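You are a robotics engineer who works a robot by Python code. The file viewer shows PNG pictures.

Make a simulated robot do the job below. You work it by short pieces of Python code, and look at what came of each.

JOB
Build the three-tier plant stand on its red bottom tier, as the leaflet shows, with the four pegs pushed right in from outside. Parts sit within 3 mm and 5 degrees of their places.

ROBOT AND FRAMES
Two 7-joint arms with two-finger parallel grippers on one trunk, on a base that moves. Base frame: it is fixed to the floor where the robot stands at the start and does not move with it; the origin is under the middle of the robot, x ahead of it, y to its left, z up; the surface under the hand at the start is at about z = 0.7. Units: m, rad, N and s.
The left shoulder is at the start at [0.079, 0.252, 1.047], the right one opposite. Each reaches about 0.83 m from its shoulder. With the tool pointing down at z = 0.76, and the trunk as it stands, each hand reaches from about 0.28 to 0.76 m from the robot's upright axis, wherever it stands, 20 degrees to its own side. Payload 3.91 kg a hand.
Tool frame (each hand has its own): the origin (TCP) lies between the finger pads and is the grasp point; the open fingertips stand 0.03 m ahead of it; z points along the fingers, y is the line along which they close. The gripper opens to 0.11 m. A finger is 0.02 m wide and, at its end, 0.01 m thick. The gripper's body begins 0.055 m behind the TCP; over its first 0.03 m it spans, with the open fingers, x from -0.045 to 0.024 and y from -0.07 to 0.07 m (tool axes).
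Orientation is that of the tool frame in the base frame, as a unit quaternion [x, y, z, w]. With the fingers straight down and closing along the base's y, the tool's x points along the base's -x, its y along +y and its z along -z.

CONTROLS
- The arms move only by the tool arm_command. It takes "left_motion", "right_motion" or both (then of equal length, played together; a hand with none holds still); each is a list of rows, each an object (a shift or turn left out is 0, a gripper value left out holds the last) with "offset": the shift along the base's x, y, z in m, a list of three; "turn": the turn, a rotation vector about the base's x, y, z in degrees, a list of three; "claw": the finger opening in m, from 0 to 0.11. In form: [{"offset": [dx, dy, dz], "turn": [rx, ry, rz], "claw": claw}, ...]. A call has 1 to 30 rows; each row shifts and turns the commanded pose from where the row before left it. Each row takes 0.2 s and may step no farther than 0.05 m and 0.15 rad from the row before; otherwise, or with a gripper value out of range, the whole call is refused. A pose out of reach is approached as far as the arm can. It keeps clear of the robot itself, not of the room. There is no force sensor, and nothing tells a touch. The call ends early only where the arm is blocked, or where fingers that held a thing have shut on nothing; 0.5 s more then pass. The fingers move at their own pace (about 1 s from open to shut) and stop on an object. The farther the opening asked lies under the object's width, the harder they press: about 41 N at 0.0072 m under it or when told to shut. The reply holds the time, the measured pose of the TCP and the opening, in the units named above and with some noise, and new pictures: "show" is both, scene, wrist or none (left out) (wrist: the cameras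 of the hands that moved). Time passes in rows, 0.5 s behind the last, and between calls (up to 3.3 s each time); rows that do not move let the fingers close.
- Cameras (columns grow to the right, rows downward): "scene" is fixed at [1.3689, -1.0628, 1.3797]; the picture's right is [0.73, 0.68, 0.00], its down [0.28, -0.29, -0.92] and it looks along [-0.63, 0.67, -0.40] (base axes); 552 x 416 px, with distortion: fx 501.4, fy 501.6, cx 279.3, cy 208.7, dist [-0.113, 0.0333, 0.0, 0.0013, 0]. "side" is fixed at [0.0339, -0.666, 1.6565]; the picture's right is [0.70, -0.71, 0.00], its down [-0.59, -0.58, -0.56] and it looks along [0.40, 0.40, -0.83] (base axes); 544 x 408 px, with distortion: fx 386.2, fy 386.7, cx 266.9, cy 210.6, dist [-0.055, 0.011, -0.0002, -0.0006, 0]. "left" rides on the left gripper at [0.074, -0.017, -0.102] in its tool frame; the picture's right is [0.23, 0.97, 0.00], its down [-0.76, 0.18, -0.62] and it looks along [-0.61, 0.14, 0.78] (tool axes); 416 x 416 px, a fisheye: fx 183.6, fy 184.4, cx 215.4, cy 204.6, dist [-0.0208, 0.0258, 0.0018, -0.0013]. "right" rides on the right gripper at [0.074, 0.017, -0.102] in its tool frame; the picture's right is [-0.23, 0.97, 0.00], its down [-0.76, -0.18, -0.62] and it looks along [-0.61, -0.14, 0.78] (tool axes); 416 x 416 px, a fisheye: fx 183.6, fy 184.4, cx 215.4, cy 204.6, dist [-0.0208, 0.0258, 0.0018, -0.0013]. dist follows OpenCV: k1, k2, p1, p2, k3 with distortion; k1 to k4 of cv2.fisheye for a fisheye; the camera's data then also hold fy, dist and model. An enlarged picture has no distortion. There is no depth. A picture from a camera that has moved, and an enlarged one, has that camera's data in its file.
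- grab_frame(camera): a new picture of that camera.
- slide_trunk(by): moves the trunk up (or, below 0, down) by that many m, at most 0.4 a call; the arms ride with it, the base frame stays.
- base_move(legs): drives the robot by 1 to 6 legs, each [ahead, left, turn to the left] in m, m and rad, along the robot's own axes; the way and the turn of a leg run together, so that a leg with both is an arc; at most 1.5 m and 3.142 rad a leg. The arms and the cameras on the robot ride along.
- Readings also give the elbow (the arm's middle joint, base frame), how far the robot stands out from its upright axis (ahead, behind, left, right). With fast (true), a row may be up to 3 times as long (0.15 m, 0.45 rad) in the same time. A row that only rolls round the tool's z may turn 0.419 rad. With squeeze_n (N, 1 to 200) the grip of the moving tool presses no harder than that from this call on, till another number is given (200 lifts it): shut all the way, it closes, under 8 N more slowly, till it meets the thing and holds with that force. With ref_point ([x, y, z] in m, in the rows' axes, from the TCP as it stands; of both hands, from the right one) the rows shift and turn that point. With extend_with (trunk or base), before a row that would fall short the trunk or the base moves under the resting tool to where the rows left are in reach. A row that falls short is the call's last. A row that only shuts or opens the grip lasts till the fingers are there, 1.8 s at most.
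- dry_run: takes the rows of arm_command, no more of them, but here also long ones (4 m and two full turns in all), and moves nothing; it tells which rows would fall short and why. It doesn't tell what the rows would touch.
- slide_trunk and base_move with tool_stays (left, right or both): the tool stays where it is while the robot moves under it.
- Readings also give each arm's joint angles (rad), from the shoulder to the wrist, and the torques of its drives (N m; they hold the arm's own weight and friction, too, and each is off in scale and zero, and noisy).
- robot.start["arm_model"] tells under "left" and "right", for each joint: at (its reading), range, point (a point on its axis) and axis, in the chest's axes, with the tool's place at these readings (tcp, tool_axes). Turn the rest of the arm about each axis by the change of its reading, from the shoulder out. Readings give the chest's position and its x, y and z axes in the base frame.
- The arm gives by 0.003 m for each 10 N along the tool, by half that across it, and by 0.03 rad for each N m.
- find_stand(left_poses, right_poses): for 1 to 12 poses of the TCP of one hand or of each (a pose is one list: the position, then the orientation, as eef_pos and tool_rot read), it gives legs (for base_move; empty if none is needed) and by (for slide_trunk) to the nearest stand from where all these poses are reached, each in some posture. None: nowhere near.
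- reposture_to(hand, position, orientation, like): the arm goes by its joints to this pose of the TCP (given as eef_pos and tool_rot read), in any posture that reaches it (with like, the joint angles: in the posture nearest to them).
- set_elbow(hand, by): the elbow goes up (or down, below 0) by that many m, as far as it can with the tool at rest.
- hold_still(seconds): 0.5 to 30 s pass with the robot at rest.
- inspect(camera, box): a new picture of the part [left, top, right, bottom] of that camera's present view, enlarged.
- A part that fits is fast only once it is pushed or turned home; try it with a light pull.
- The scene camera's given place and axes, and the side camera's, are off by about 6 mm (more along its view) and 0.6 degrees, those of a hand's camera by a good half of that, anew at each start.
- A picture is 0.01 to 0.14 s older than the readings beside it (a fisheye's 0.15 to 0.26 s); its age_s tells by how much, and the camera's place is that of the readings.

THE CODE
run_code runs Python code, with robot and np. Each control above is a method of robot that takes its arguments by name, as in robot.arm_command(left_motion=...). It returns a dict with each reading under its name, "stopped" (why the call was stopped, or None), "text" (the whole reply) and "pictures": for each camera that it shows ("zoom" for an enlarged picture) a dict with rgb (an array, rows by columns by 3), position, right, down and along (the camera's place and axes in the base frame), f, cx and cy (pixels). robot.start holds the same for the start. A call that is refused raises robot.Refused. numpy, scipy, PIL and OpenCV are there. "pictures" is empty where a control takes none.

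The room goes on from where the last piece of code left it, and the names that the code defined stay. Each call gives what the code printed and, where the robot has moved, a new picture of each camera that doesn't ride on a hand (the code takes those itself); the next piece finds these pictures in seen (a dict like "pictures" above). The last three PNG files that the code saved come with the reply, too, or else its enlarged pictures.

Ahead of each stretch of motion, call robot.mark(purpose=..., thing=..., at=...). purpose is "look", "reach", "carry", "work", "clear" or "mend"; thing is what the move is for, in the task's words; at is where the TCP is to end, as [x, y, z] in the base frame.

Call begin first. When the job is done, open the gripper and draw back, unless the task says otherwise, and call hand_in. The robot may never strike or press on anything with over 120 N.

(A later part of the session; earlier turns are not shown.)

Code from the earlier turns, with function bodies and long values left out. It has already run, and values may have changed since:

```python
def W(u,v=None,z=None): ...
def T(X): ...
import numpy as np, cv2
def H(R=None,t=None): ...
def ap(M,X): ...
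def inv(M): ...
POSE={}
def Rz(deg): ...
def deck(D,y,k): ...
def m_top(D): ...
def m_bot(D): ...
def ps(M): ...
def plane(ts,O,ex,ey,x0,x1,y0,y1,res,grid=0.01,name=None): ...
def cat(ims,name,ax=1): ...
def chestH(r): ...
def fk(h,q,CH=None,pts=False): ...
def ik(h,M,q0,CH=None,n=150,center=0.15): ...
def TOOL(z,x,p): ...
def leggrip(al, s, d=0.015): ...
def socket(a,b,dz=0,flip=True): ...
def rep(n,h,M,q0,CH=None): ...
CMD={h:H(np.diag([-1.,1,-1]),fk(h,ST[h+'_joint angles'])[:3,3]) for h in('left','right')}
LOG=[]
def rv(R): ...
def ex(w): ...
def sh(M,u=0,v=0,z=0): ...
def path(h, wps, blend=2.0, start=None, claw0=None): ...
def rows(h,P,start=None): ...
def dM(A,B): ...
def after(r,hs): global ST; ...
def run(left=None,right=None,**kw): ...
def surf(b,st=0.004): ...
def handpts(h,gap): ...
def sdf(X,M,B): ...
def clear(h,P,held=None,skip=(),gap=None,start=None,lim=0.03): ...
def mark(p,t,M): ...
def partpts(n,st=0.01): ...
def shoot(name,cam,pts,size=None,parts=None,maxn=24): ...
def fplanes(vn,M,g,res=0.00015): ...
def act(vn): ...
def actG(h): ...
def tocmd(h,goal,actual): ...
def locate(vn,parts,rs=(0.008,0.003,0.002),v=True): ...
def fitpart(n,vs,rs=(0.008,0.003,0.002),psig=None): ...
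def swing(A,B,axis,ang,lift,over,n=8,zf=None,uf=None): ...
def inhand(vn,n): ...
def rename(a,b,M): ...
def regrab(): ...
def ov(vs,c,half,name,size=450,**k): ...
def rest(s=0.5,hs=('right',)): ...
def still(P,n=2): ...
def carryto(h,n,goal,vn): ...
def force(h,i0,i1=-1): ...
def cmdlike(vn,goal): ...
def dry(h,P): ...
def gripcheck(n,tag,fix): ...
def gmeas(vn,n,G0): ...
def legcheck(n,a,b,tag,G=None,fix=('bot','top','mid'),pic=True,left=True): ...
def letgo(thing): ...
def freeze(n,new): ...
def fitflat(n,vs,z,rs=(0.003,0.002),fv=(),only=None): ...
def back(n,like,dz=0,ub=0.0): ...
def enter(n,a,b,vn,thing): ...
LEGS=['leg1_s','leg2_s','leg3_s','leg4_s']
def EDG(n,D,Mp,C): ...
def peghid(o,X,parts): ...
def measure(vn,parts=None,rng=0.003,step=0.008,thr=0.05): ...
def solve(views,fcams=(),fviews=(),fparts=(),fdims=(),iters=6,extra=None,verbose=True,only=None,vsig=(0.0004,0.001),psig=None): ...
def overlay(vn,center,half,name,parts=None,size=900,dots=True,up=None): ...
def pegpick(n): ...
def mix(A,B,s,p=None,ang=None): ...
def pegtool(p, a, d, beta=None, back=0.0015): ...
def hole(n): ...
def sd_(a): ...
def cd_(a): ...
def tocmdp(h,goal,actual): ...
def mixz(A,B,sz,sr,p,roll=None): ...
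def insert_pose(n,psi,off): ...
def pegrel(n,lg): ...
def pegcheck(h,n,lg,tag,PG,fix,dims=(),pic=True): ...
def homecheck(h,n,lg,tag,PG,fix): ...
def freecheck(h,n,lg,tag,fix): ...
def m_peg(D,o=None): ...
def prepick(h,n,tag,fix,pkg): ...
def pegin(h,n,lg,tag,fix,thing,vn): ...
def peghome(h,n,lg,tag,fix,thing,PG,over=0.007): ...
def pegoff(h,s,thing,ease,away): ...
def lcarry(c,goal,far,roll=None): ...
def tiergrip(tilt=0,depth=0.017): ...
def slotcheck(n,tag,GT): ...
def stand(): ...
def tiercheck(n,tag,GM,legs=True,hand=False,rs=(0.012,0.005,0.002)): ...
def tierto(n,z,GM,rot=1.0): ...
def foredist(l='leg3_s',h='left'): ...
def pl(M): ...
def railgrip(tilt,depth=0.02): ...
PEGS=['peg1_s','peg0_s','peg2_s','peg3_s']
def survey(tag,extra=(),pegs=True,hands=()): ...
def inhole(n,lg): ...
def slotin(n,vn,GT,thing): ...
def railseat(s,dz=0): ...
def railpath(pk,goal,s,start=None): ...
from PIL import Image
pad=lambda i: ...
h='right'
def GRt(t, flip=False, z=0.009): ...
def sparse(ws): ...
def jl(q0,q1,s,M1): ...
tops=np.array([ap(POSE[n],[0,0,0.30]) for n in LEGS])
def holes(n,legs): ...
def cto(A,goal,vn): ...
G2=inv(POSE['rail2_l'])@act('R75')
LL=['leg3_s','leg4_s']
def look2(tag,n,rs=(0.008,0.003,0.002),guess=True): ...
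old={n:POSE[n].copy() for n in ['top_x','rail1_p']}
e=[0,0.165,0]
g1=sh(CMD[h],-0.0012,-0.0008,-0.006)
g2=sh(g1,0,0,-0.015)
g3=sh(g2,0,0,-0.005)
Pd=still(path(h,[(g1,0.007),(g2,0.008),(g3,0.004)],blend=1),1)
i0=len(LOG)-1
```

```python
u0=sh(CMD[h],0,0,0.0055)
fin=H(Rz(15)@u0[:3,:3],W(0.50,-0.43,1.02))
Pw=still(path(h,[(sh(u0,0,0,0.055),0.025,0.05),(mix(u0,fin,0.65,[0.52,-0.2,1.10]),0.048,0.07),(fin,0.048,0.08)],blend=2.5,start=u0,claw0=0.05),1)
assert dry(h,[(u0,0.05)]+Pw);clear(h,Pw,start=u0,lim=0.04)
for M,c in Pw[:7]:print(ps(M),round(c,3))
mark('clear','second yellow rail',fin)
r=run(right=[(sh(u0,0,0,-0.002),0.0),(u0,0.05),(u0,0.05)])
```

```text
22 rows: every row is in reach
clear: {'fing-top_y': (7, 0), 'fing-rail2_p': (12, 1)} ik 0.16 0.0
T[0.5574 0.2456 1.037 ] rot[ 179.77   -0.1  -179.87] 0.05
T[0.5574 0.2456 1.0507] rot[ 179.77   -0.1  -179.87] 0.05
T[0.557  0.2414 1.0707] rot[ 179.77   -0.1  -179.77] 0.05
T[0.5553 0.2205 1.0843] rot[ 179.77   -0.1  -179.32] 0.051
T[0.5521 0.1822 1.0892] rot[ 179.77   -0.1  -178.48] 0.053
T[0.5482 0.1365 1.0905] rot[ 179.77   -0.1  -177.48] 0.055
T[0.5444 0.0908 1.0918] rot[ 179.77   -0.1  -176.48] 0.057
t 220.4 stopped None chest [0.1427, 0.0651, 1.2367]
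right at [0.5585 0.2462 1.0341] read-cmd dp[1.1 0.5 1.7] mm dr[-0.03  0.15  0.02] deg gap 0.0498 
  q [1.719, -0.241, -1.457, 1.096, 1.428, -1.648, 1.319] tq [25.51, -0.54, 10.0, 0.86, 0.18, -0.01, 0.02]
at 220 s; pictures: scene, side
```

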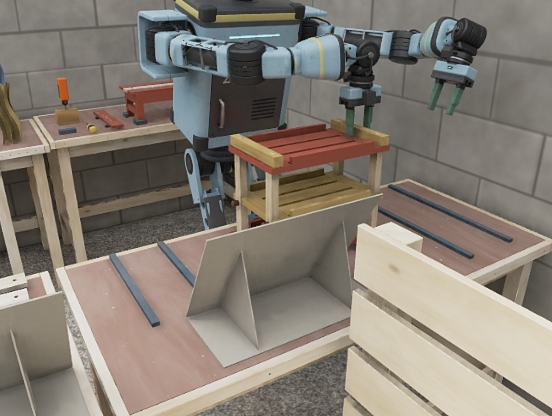

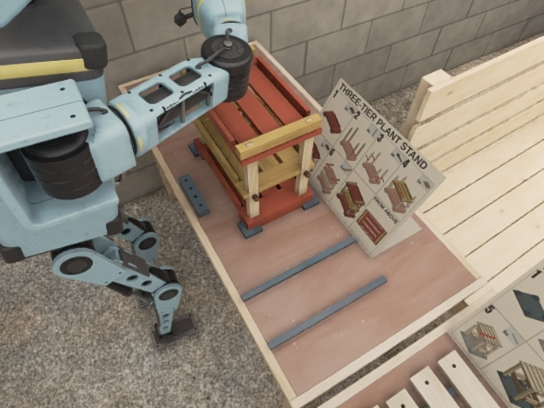

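```python
r=run(right=Pw)
survey('79',extra=['mid_y','top_y','rail1_p','rail2_p'],hands=['right','left'])
for n,s in(('rail1_p',-1),('rail2_p',1)):
    print(n,np.round(ap(inv(POSE['bot']),POSE[n][:3,3])*1000,1),ps(POSE[n]))
for p,l in zip(PEGS,LEGS):print(p,ps(POSE[p]),np.round(ap(inv(POSE[l]),POSE[p][:3,3])*1000,1))
print(ps(POSE['bot']))
```

```text
t 225.1 stopped None chest [0.1423, 0.065, 1.2376]
right at [ 0.4997 -0.4311  1.0227] read-cmd dp[-0.3 -1.1  2.7] mm dr[0.38 0.35 0.2 ] deg gap 0.0801 
  q [1.522, 1.482, -1.316, 1.744, 1.552, -1.545, -0.016] tq [13.55, 6.04, 11.36, 0.38, 0.07, 0.0, 0.11]
bot T[0.5578 0.0792 0.7455] rot[0.   0.   0.05] +- [0.1 0.1 0.  0.7]
{'S79': (69, 78, 0.35)}
mid_y T[0.5579 0.0801 0.8604] rot[-0.02  0.    0.22] +- [0.1 0.1 0.  0.3 0.5 0.4]
top_y T[0.558  0.0796 0.9975] rot[ 0.02  0.06 -0.02] +- [0.1 0.1 0.  0.4 0.5 0.4]
rail1_p T[ 0.5577 -0.085   1.0237] rot[ -0.73  -0.02 179.88] +- [0.1 0.1 0.1 4.6 1.6 1.2]
rail2_p T[0.5572 0.2452 1.0235] rot[  -0.74   -0.01 -179.74] +- [0.1 0.2 0.1 4.8 1.6 1.7]
leg1_s T[ 0.4784 -0.0854  0.7128] rot[   0.01    0.03 -179.74] +- [0.2 0.2 0.2 1.1 1.  5.6]
leg2_s T[ 0.6385 -0.0851  0.7128] rot[   0.01    0.07 -179.5 ] +- [0.4 0.3 0.2 1.4 1.6 6.3]
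leg3_s T[0.478  0.2444 0.7126] rot[ -0.02   0.02 179.89] +- [ 0.4  0.6  0.2  2.8  1.8 11.3]
leg4_s T[0.6374 0.245  0.7126] rot[ -0.    -0.03 179.72] +- [0.5 0.9 0.2 3.  1.9 9.5]
{'S79': (573, 594, 0.28), 'C79': (630, 662, 0.44)}
R79 [-0.  -1.  -0.2  0.2 -2.2 -1.1] +- [0.4 0.3 0.3 0.6 0.9 0.5]
{'R79': (255, 277, 0.47)}
L79 [ 2.8 -1.1  2.7  1.9 -2.1  2.5] +- [0.2 0.2 0.1 0.4 0.5 0.5]
{'L79': (348, 401, 0.58)}
peg1_s T[ 0.4787 -0.0957  0.8427] axis[-0.0065  0.9978 -0.066 ] +- [ 0.1  0.1  0.1 10.9  2.9  9.2]
peg0_s T[ 0.6386 -0.0956  0.8428] axis[-0.0108  0.9976 -0.0683] +- [ 0.1  0.1  0.1 11.8  3.  11.4]
peg2_s T[0.4775 0.2551 0.842 ] axis[ 0.0365 -0.999  -0.0239] +- [ 0.3  0.3  0.3 17.2  3.9 14.4]
peg3_s T[0.6375 0.2555 0.842 ] axis[ 0.0117 -0.9999 -0.0113] +- [ 0.2  0.2  0.4 18.4  4.7 11.8]
{'S79': (44, 45, 0.23), 'C79': (29, 30, 0.24), 'R79': (27, 28, 0.41), 'L79': (42, 44, 0.27)}
leg1_s foot [  0.5   0.5 -32.7] top [  0.3   0.6 278.1] peg gap 0.4
leg2_s foot [  0.6   0.7 -32.7] top [  0.2   0.7 278.1] peg gap 0.6
leg3_s foot [  0.3   0.3 -32.9] top [  0.2   0.2 277.9] peg gap 0.7
leg4_s foot [ -0.3   0.8 -32.9] top [ -0.1   0.7 277.9] peg gap 0.5
mid_y dp[  0.1   1.  114.9] mm dr[-0.02  0.    0.17] deg
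top_y dp[  0.2   0.4 252. ] mm dr[ 0.02  0.06 -0.07] deg
rail1_p dp[  -0.1 -164.2  278.2] mm dr[  0.03  -1.15 179.83] deg
rail2_p dp[ -0.7 166.  278. ] mm dr[  -0.01    1.17 -179.79] deg
rail1_p [  -0.3 -164.2  278.2] T[ 0.5577 -0.085   1.0237] rot[ -0.73  -0.02 179.88]
rail2_p [ -0.5 166.  278. ] T[0.5572 0.2452 1.0235] rot[  -0.74   -0.01 -179.74]
peg1_s T[ 0.4787 -0.0957  0.8427] rot[-93.78   0.01   0.37] [ -0.2  10.4 129.9]
peg0_s T[ 0.6386 -0.0956  0.8428] rot[-93.92  -0.03   0.62] [ -0.1  10.6 130. ]
peg2_s T[0.4775 0.2551 0.842 ] rot[91.37 -0.02  2.09] [  0.4 -10.7 129.4]
peg3_s T[0.6375 0.2555 0.842 ] rot[90.65 -0.    0.67] [  0.  -10.5 129.3]
T[0.5578 0.0792 0.7455] rot[0.   0.   0.05]
at 225 s; pictures: scene, side, a.png
```

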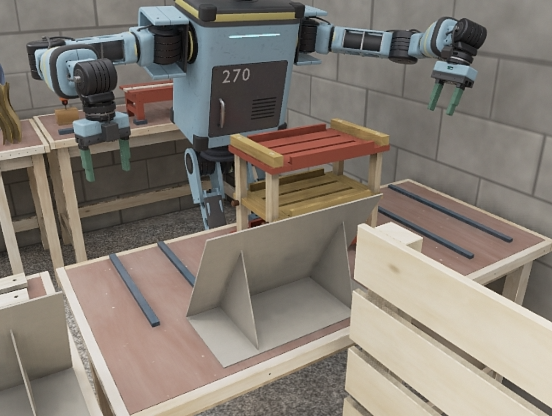

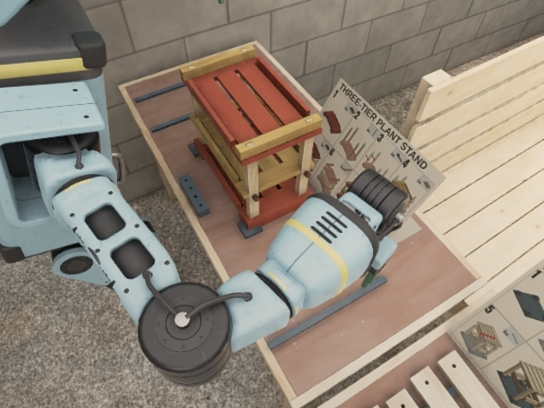

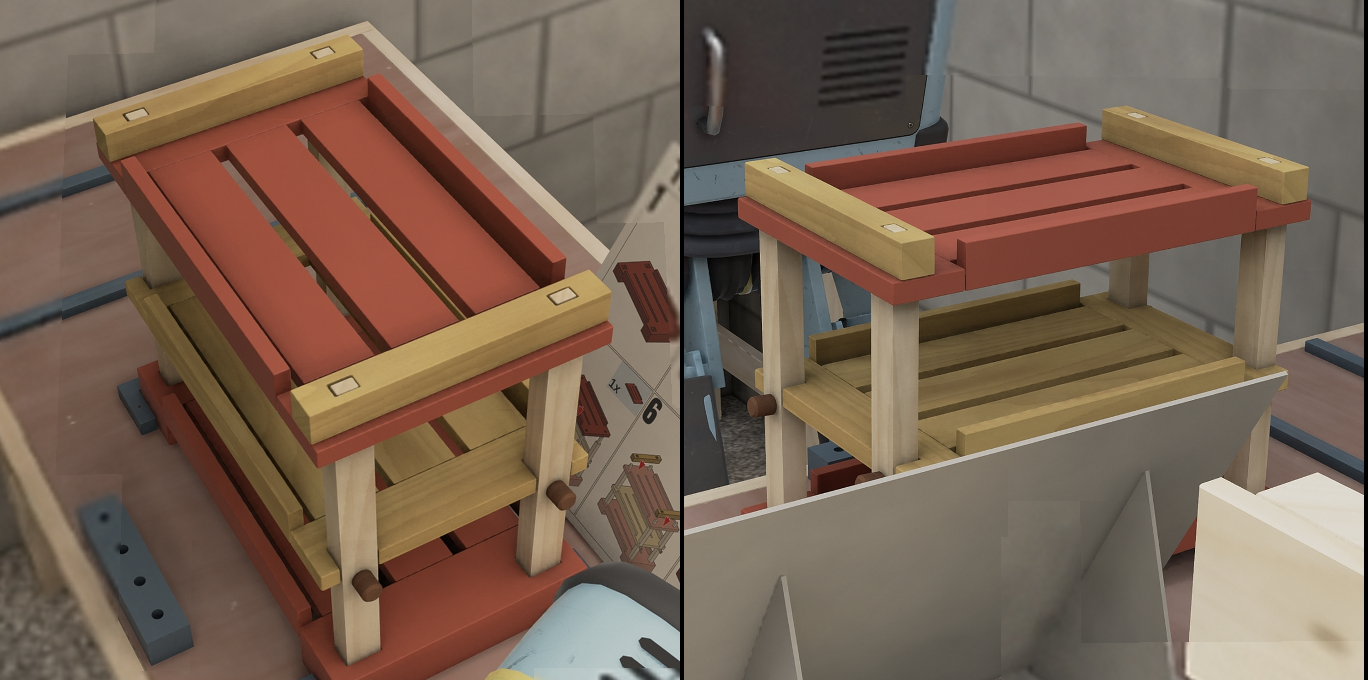

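```python
ims=[]
for v,p in(('L79',PEGS[2]),('L79',PEGS[3]),('S79',PEGS[0]),('S79',PEGS[1])):
    overlay(v,POSE[p][:3,3],0.035,'/tmp/_o.bmp',size=400,parts=[],dots=False);ims.append(np.array(Image.open('/tmp/_o.bmp')))
cat(ims,'a.png')
LP=np.array([W(0.70+0.152*s,v,0.702+0.265*s) for s in np.linspace(0.03,0.97,7) for v in np.linspace(-0.35,0.06,9)])
shoot('R80','right',[LP],size=70)
overlay('R80',W(0.776,-0.15,0.835),0.25,'b.png',size=1100,parts=[],dots=False)
```

```text
at 225 s; pictures: a.png, b.png
```

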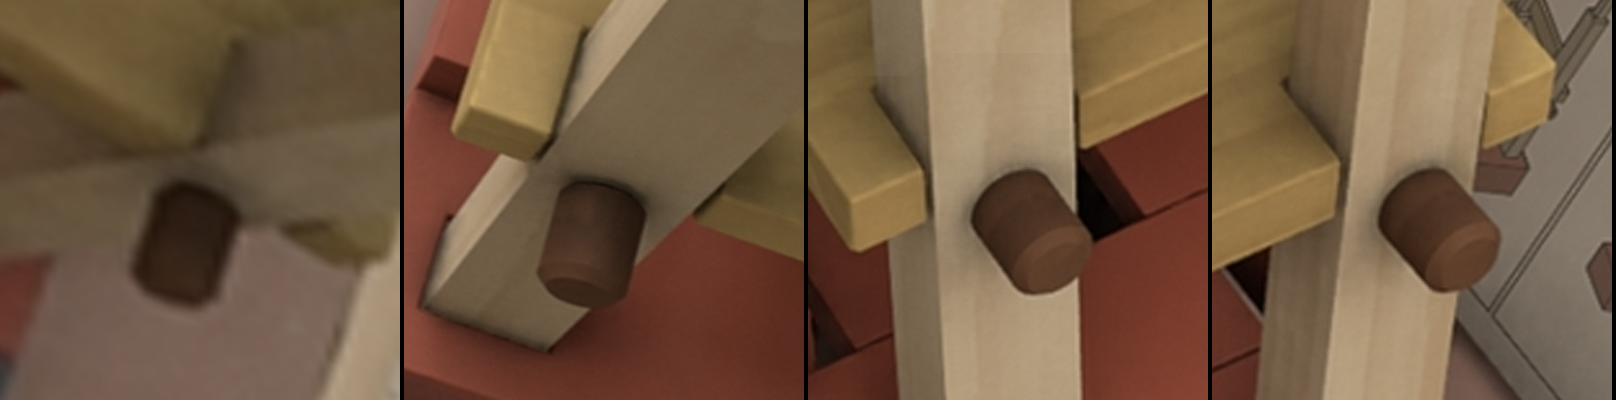

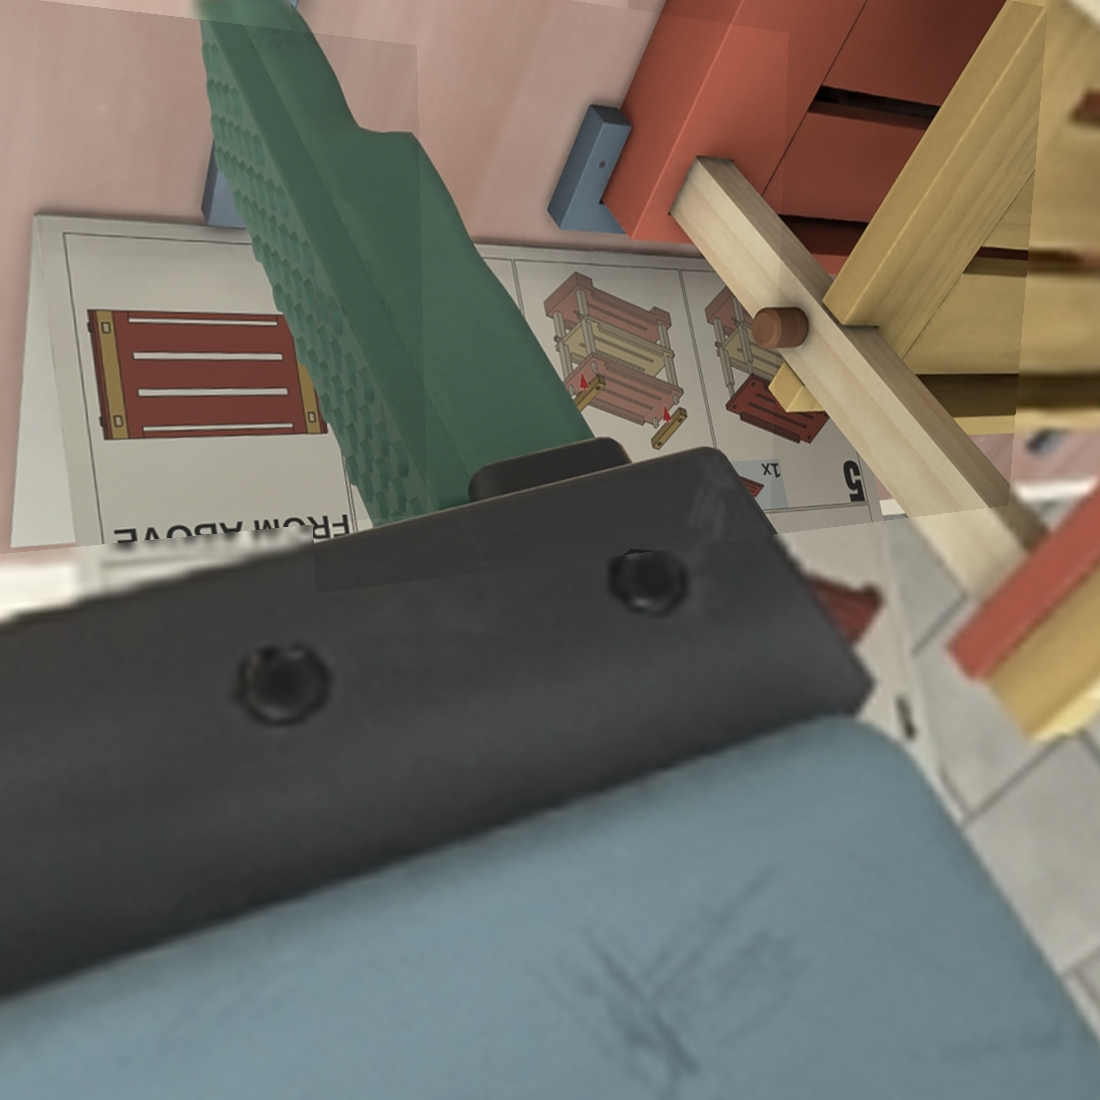

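Request:
hand_in()

```text
Handed in.
```

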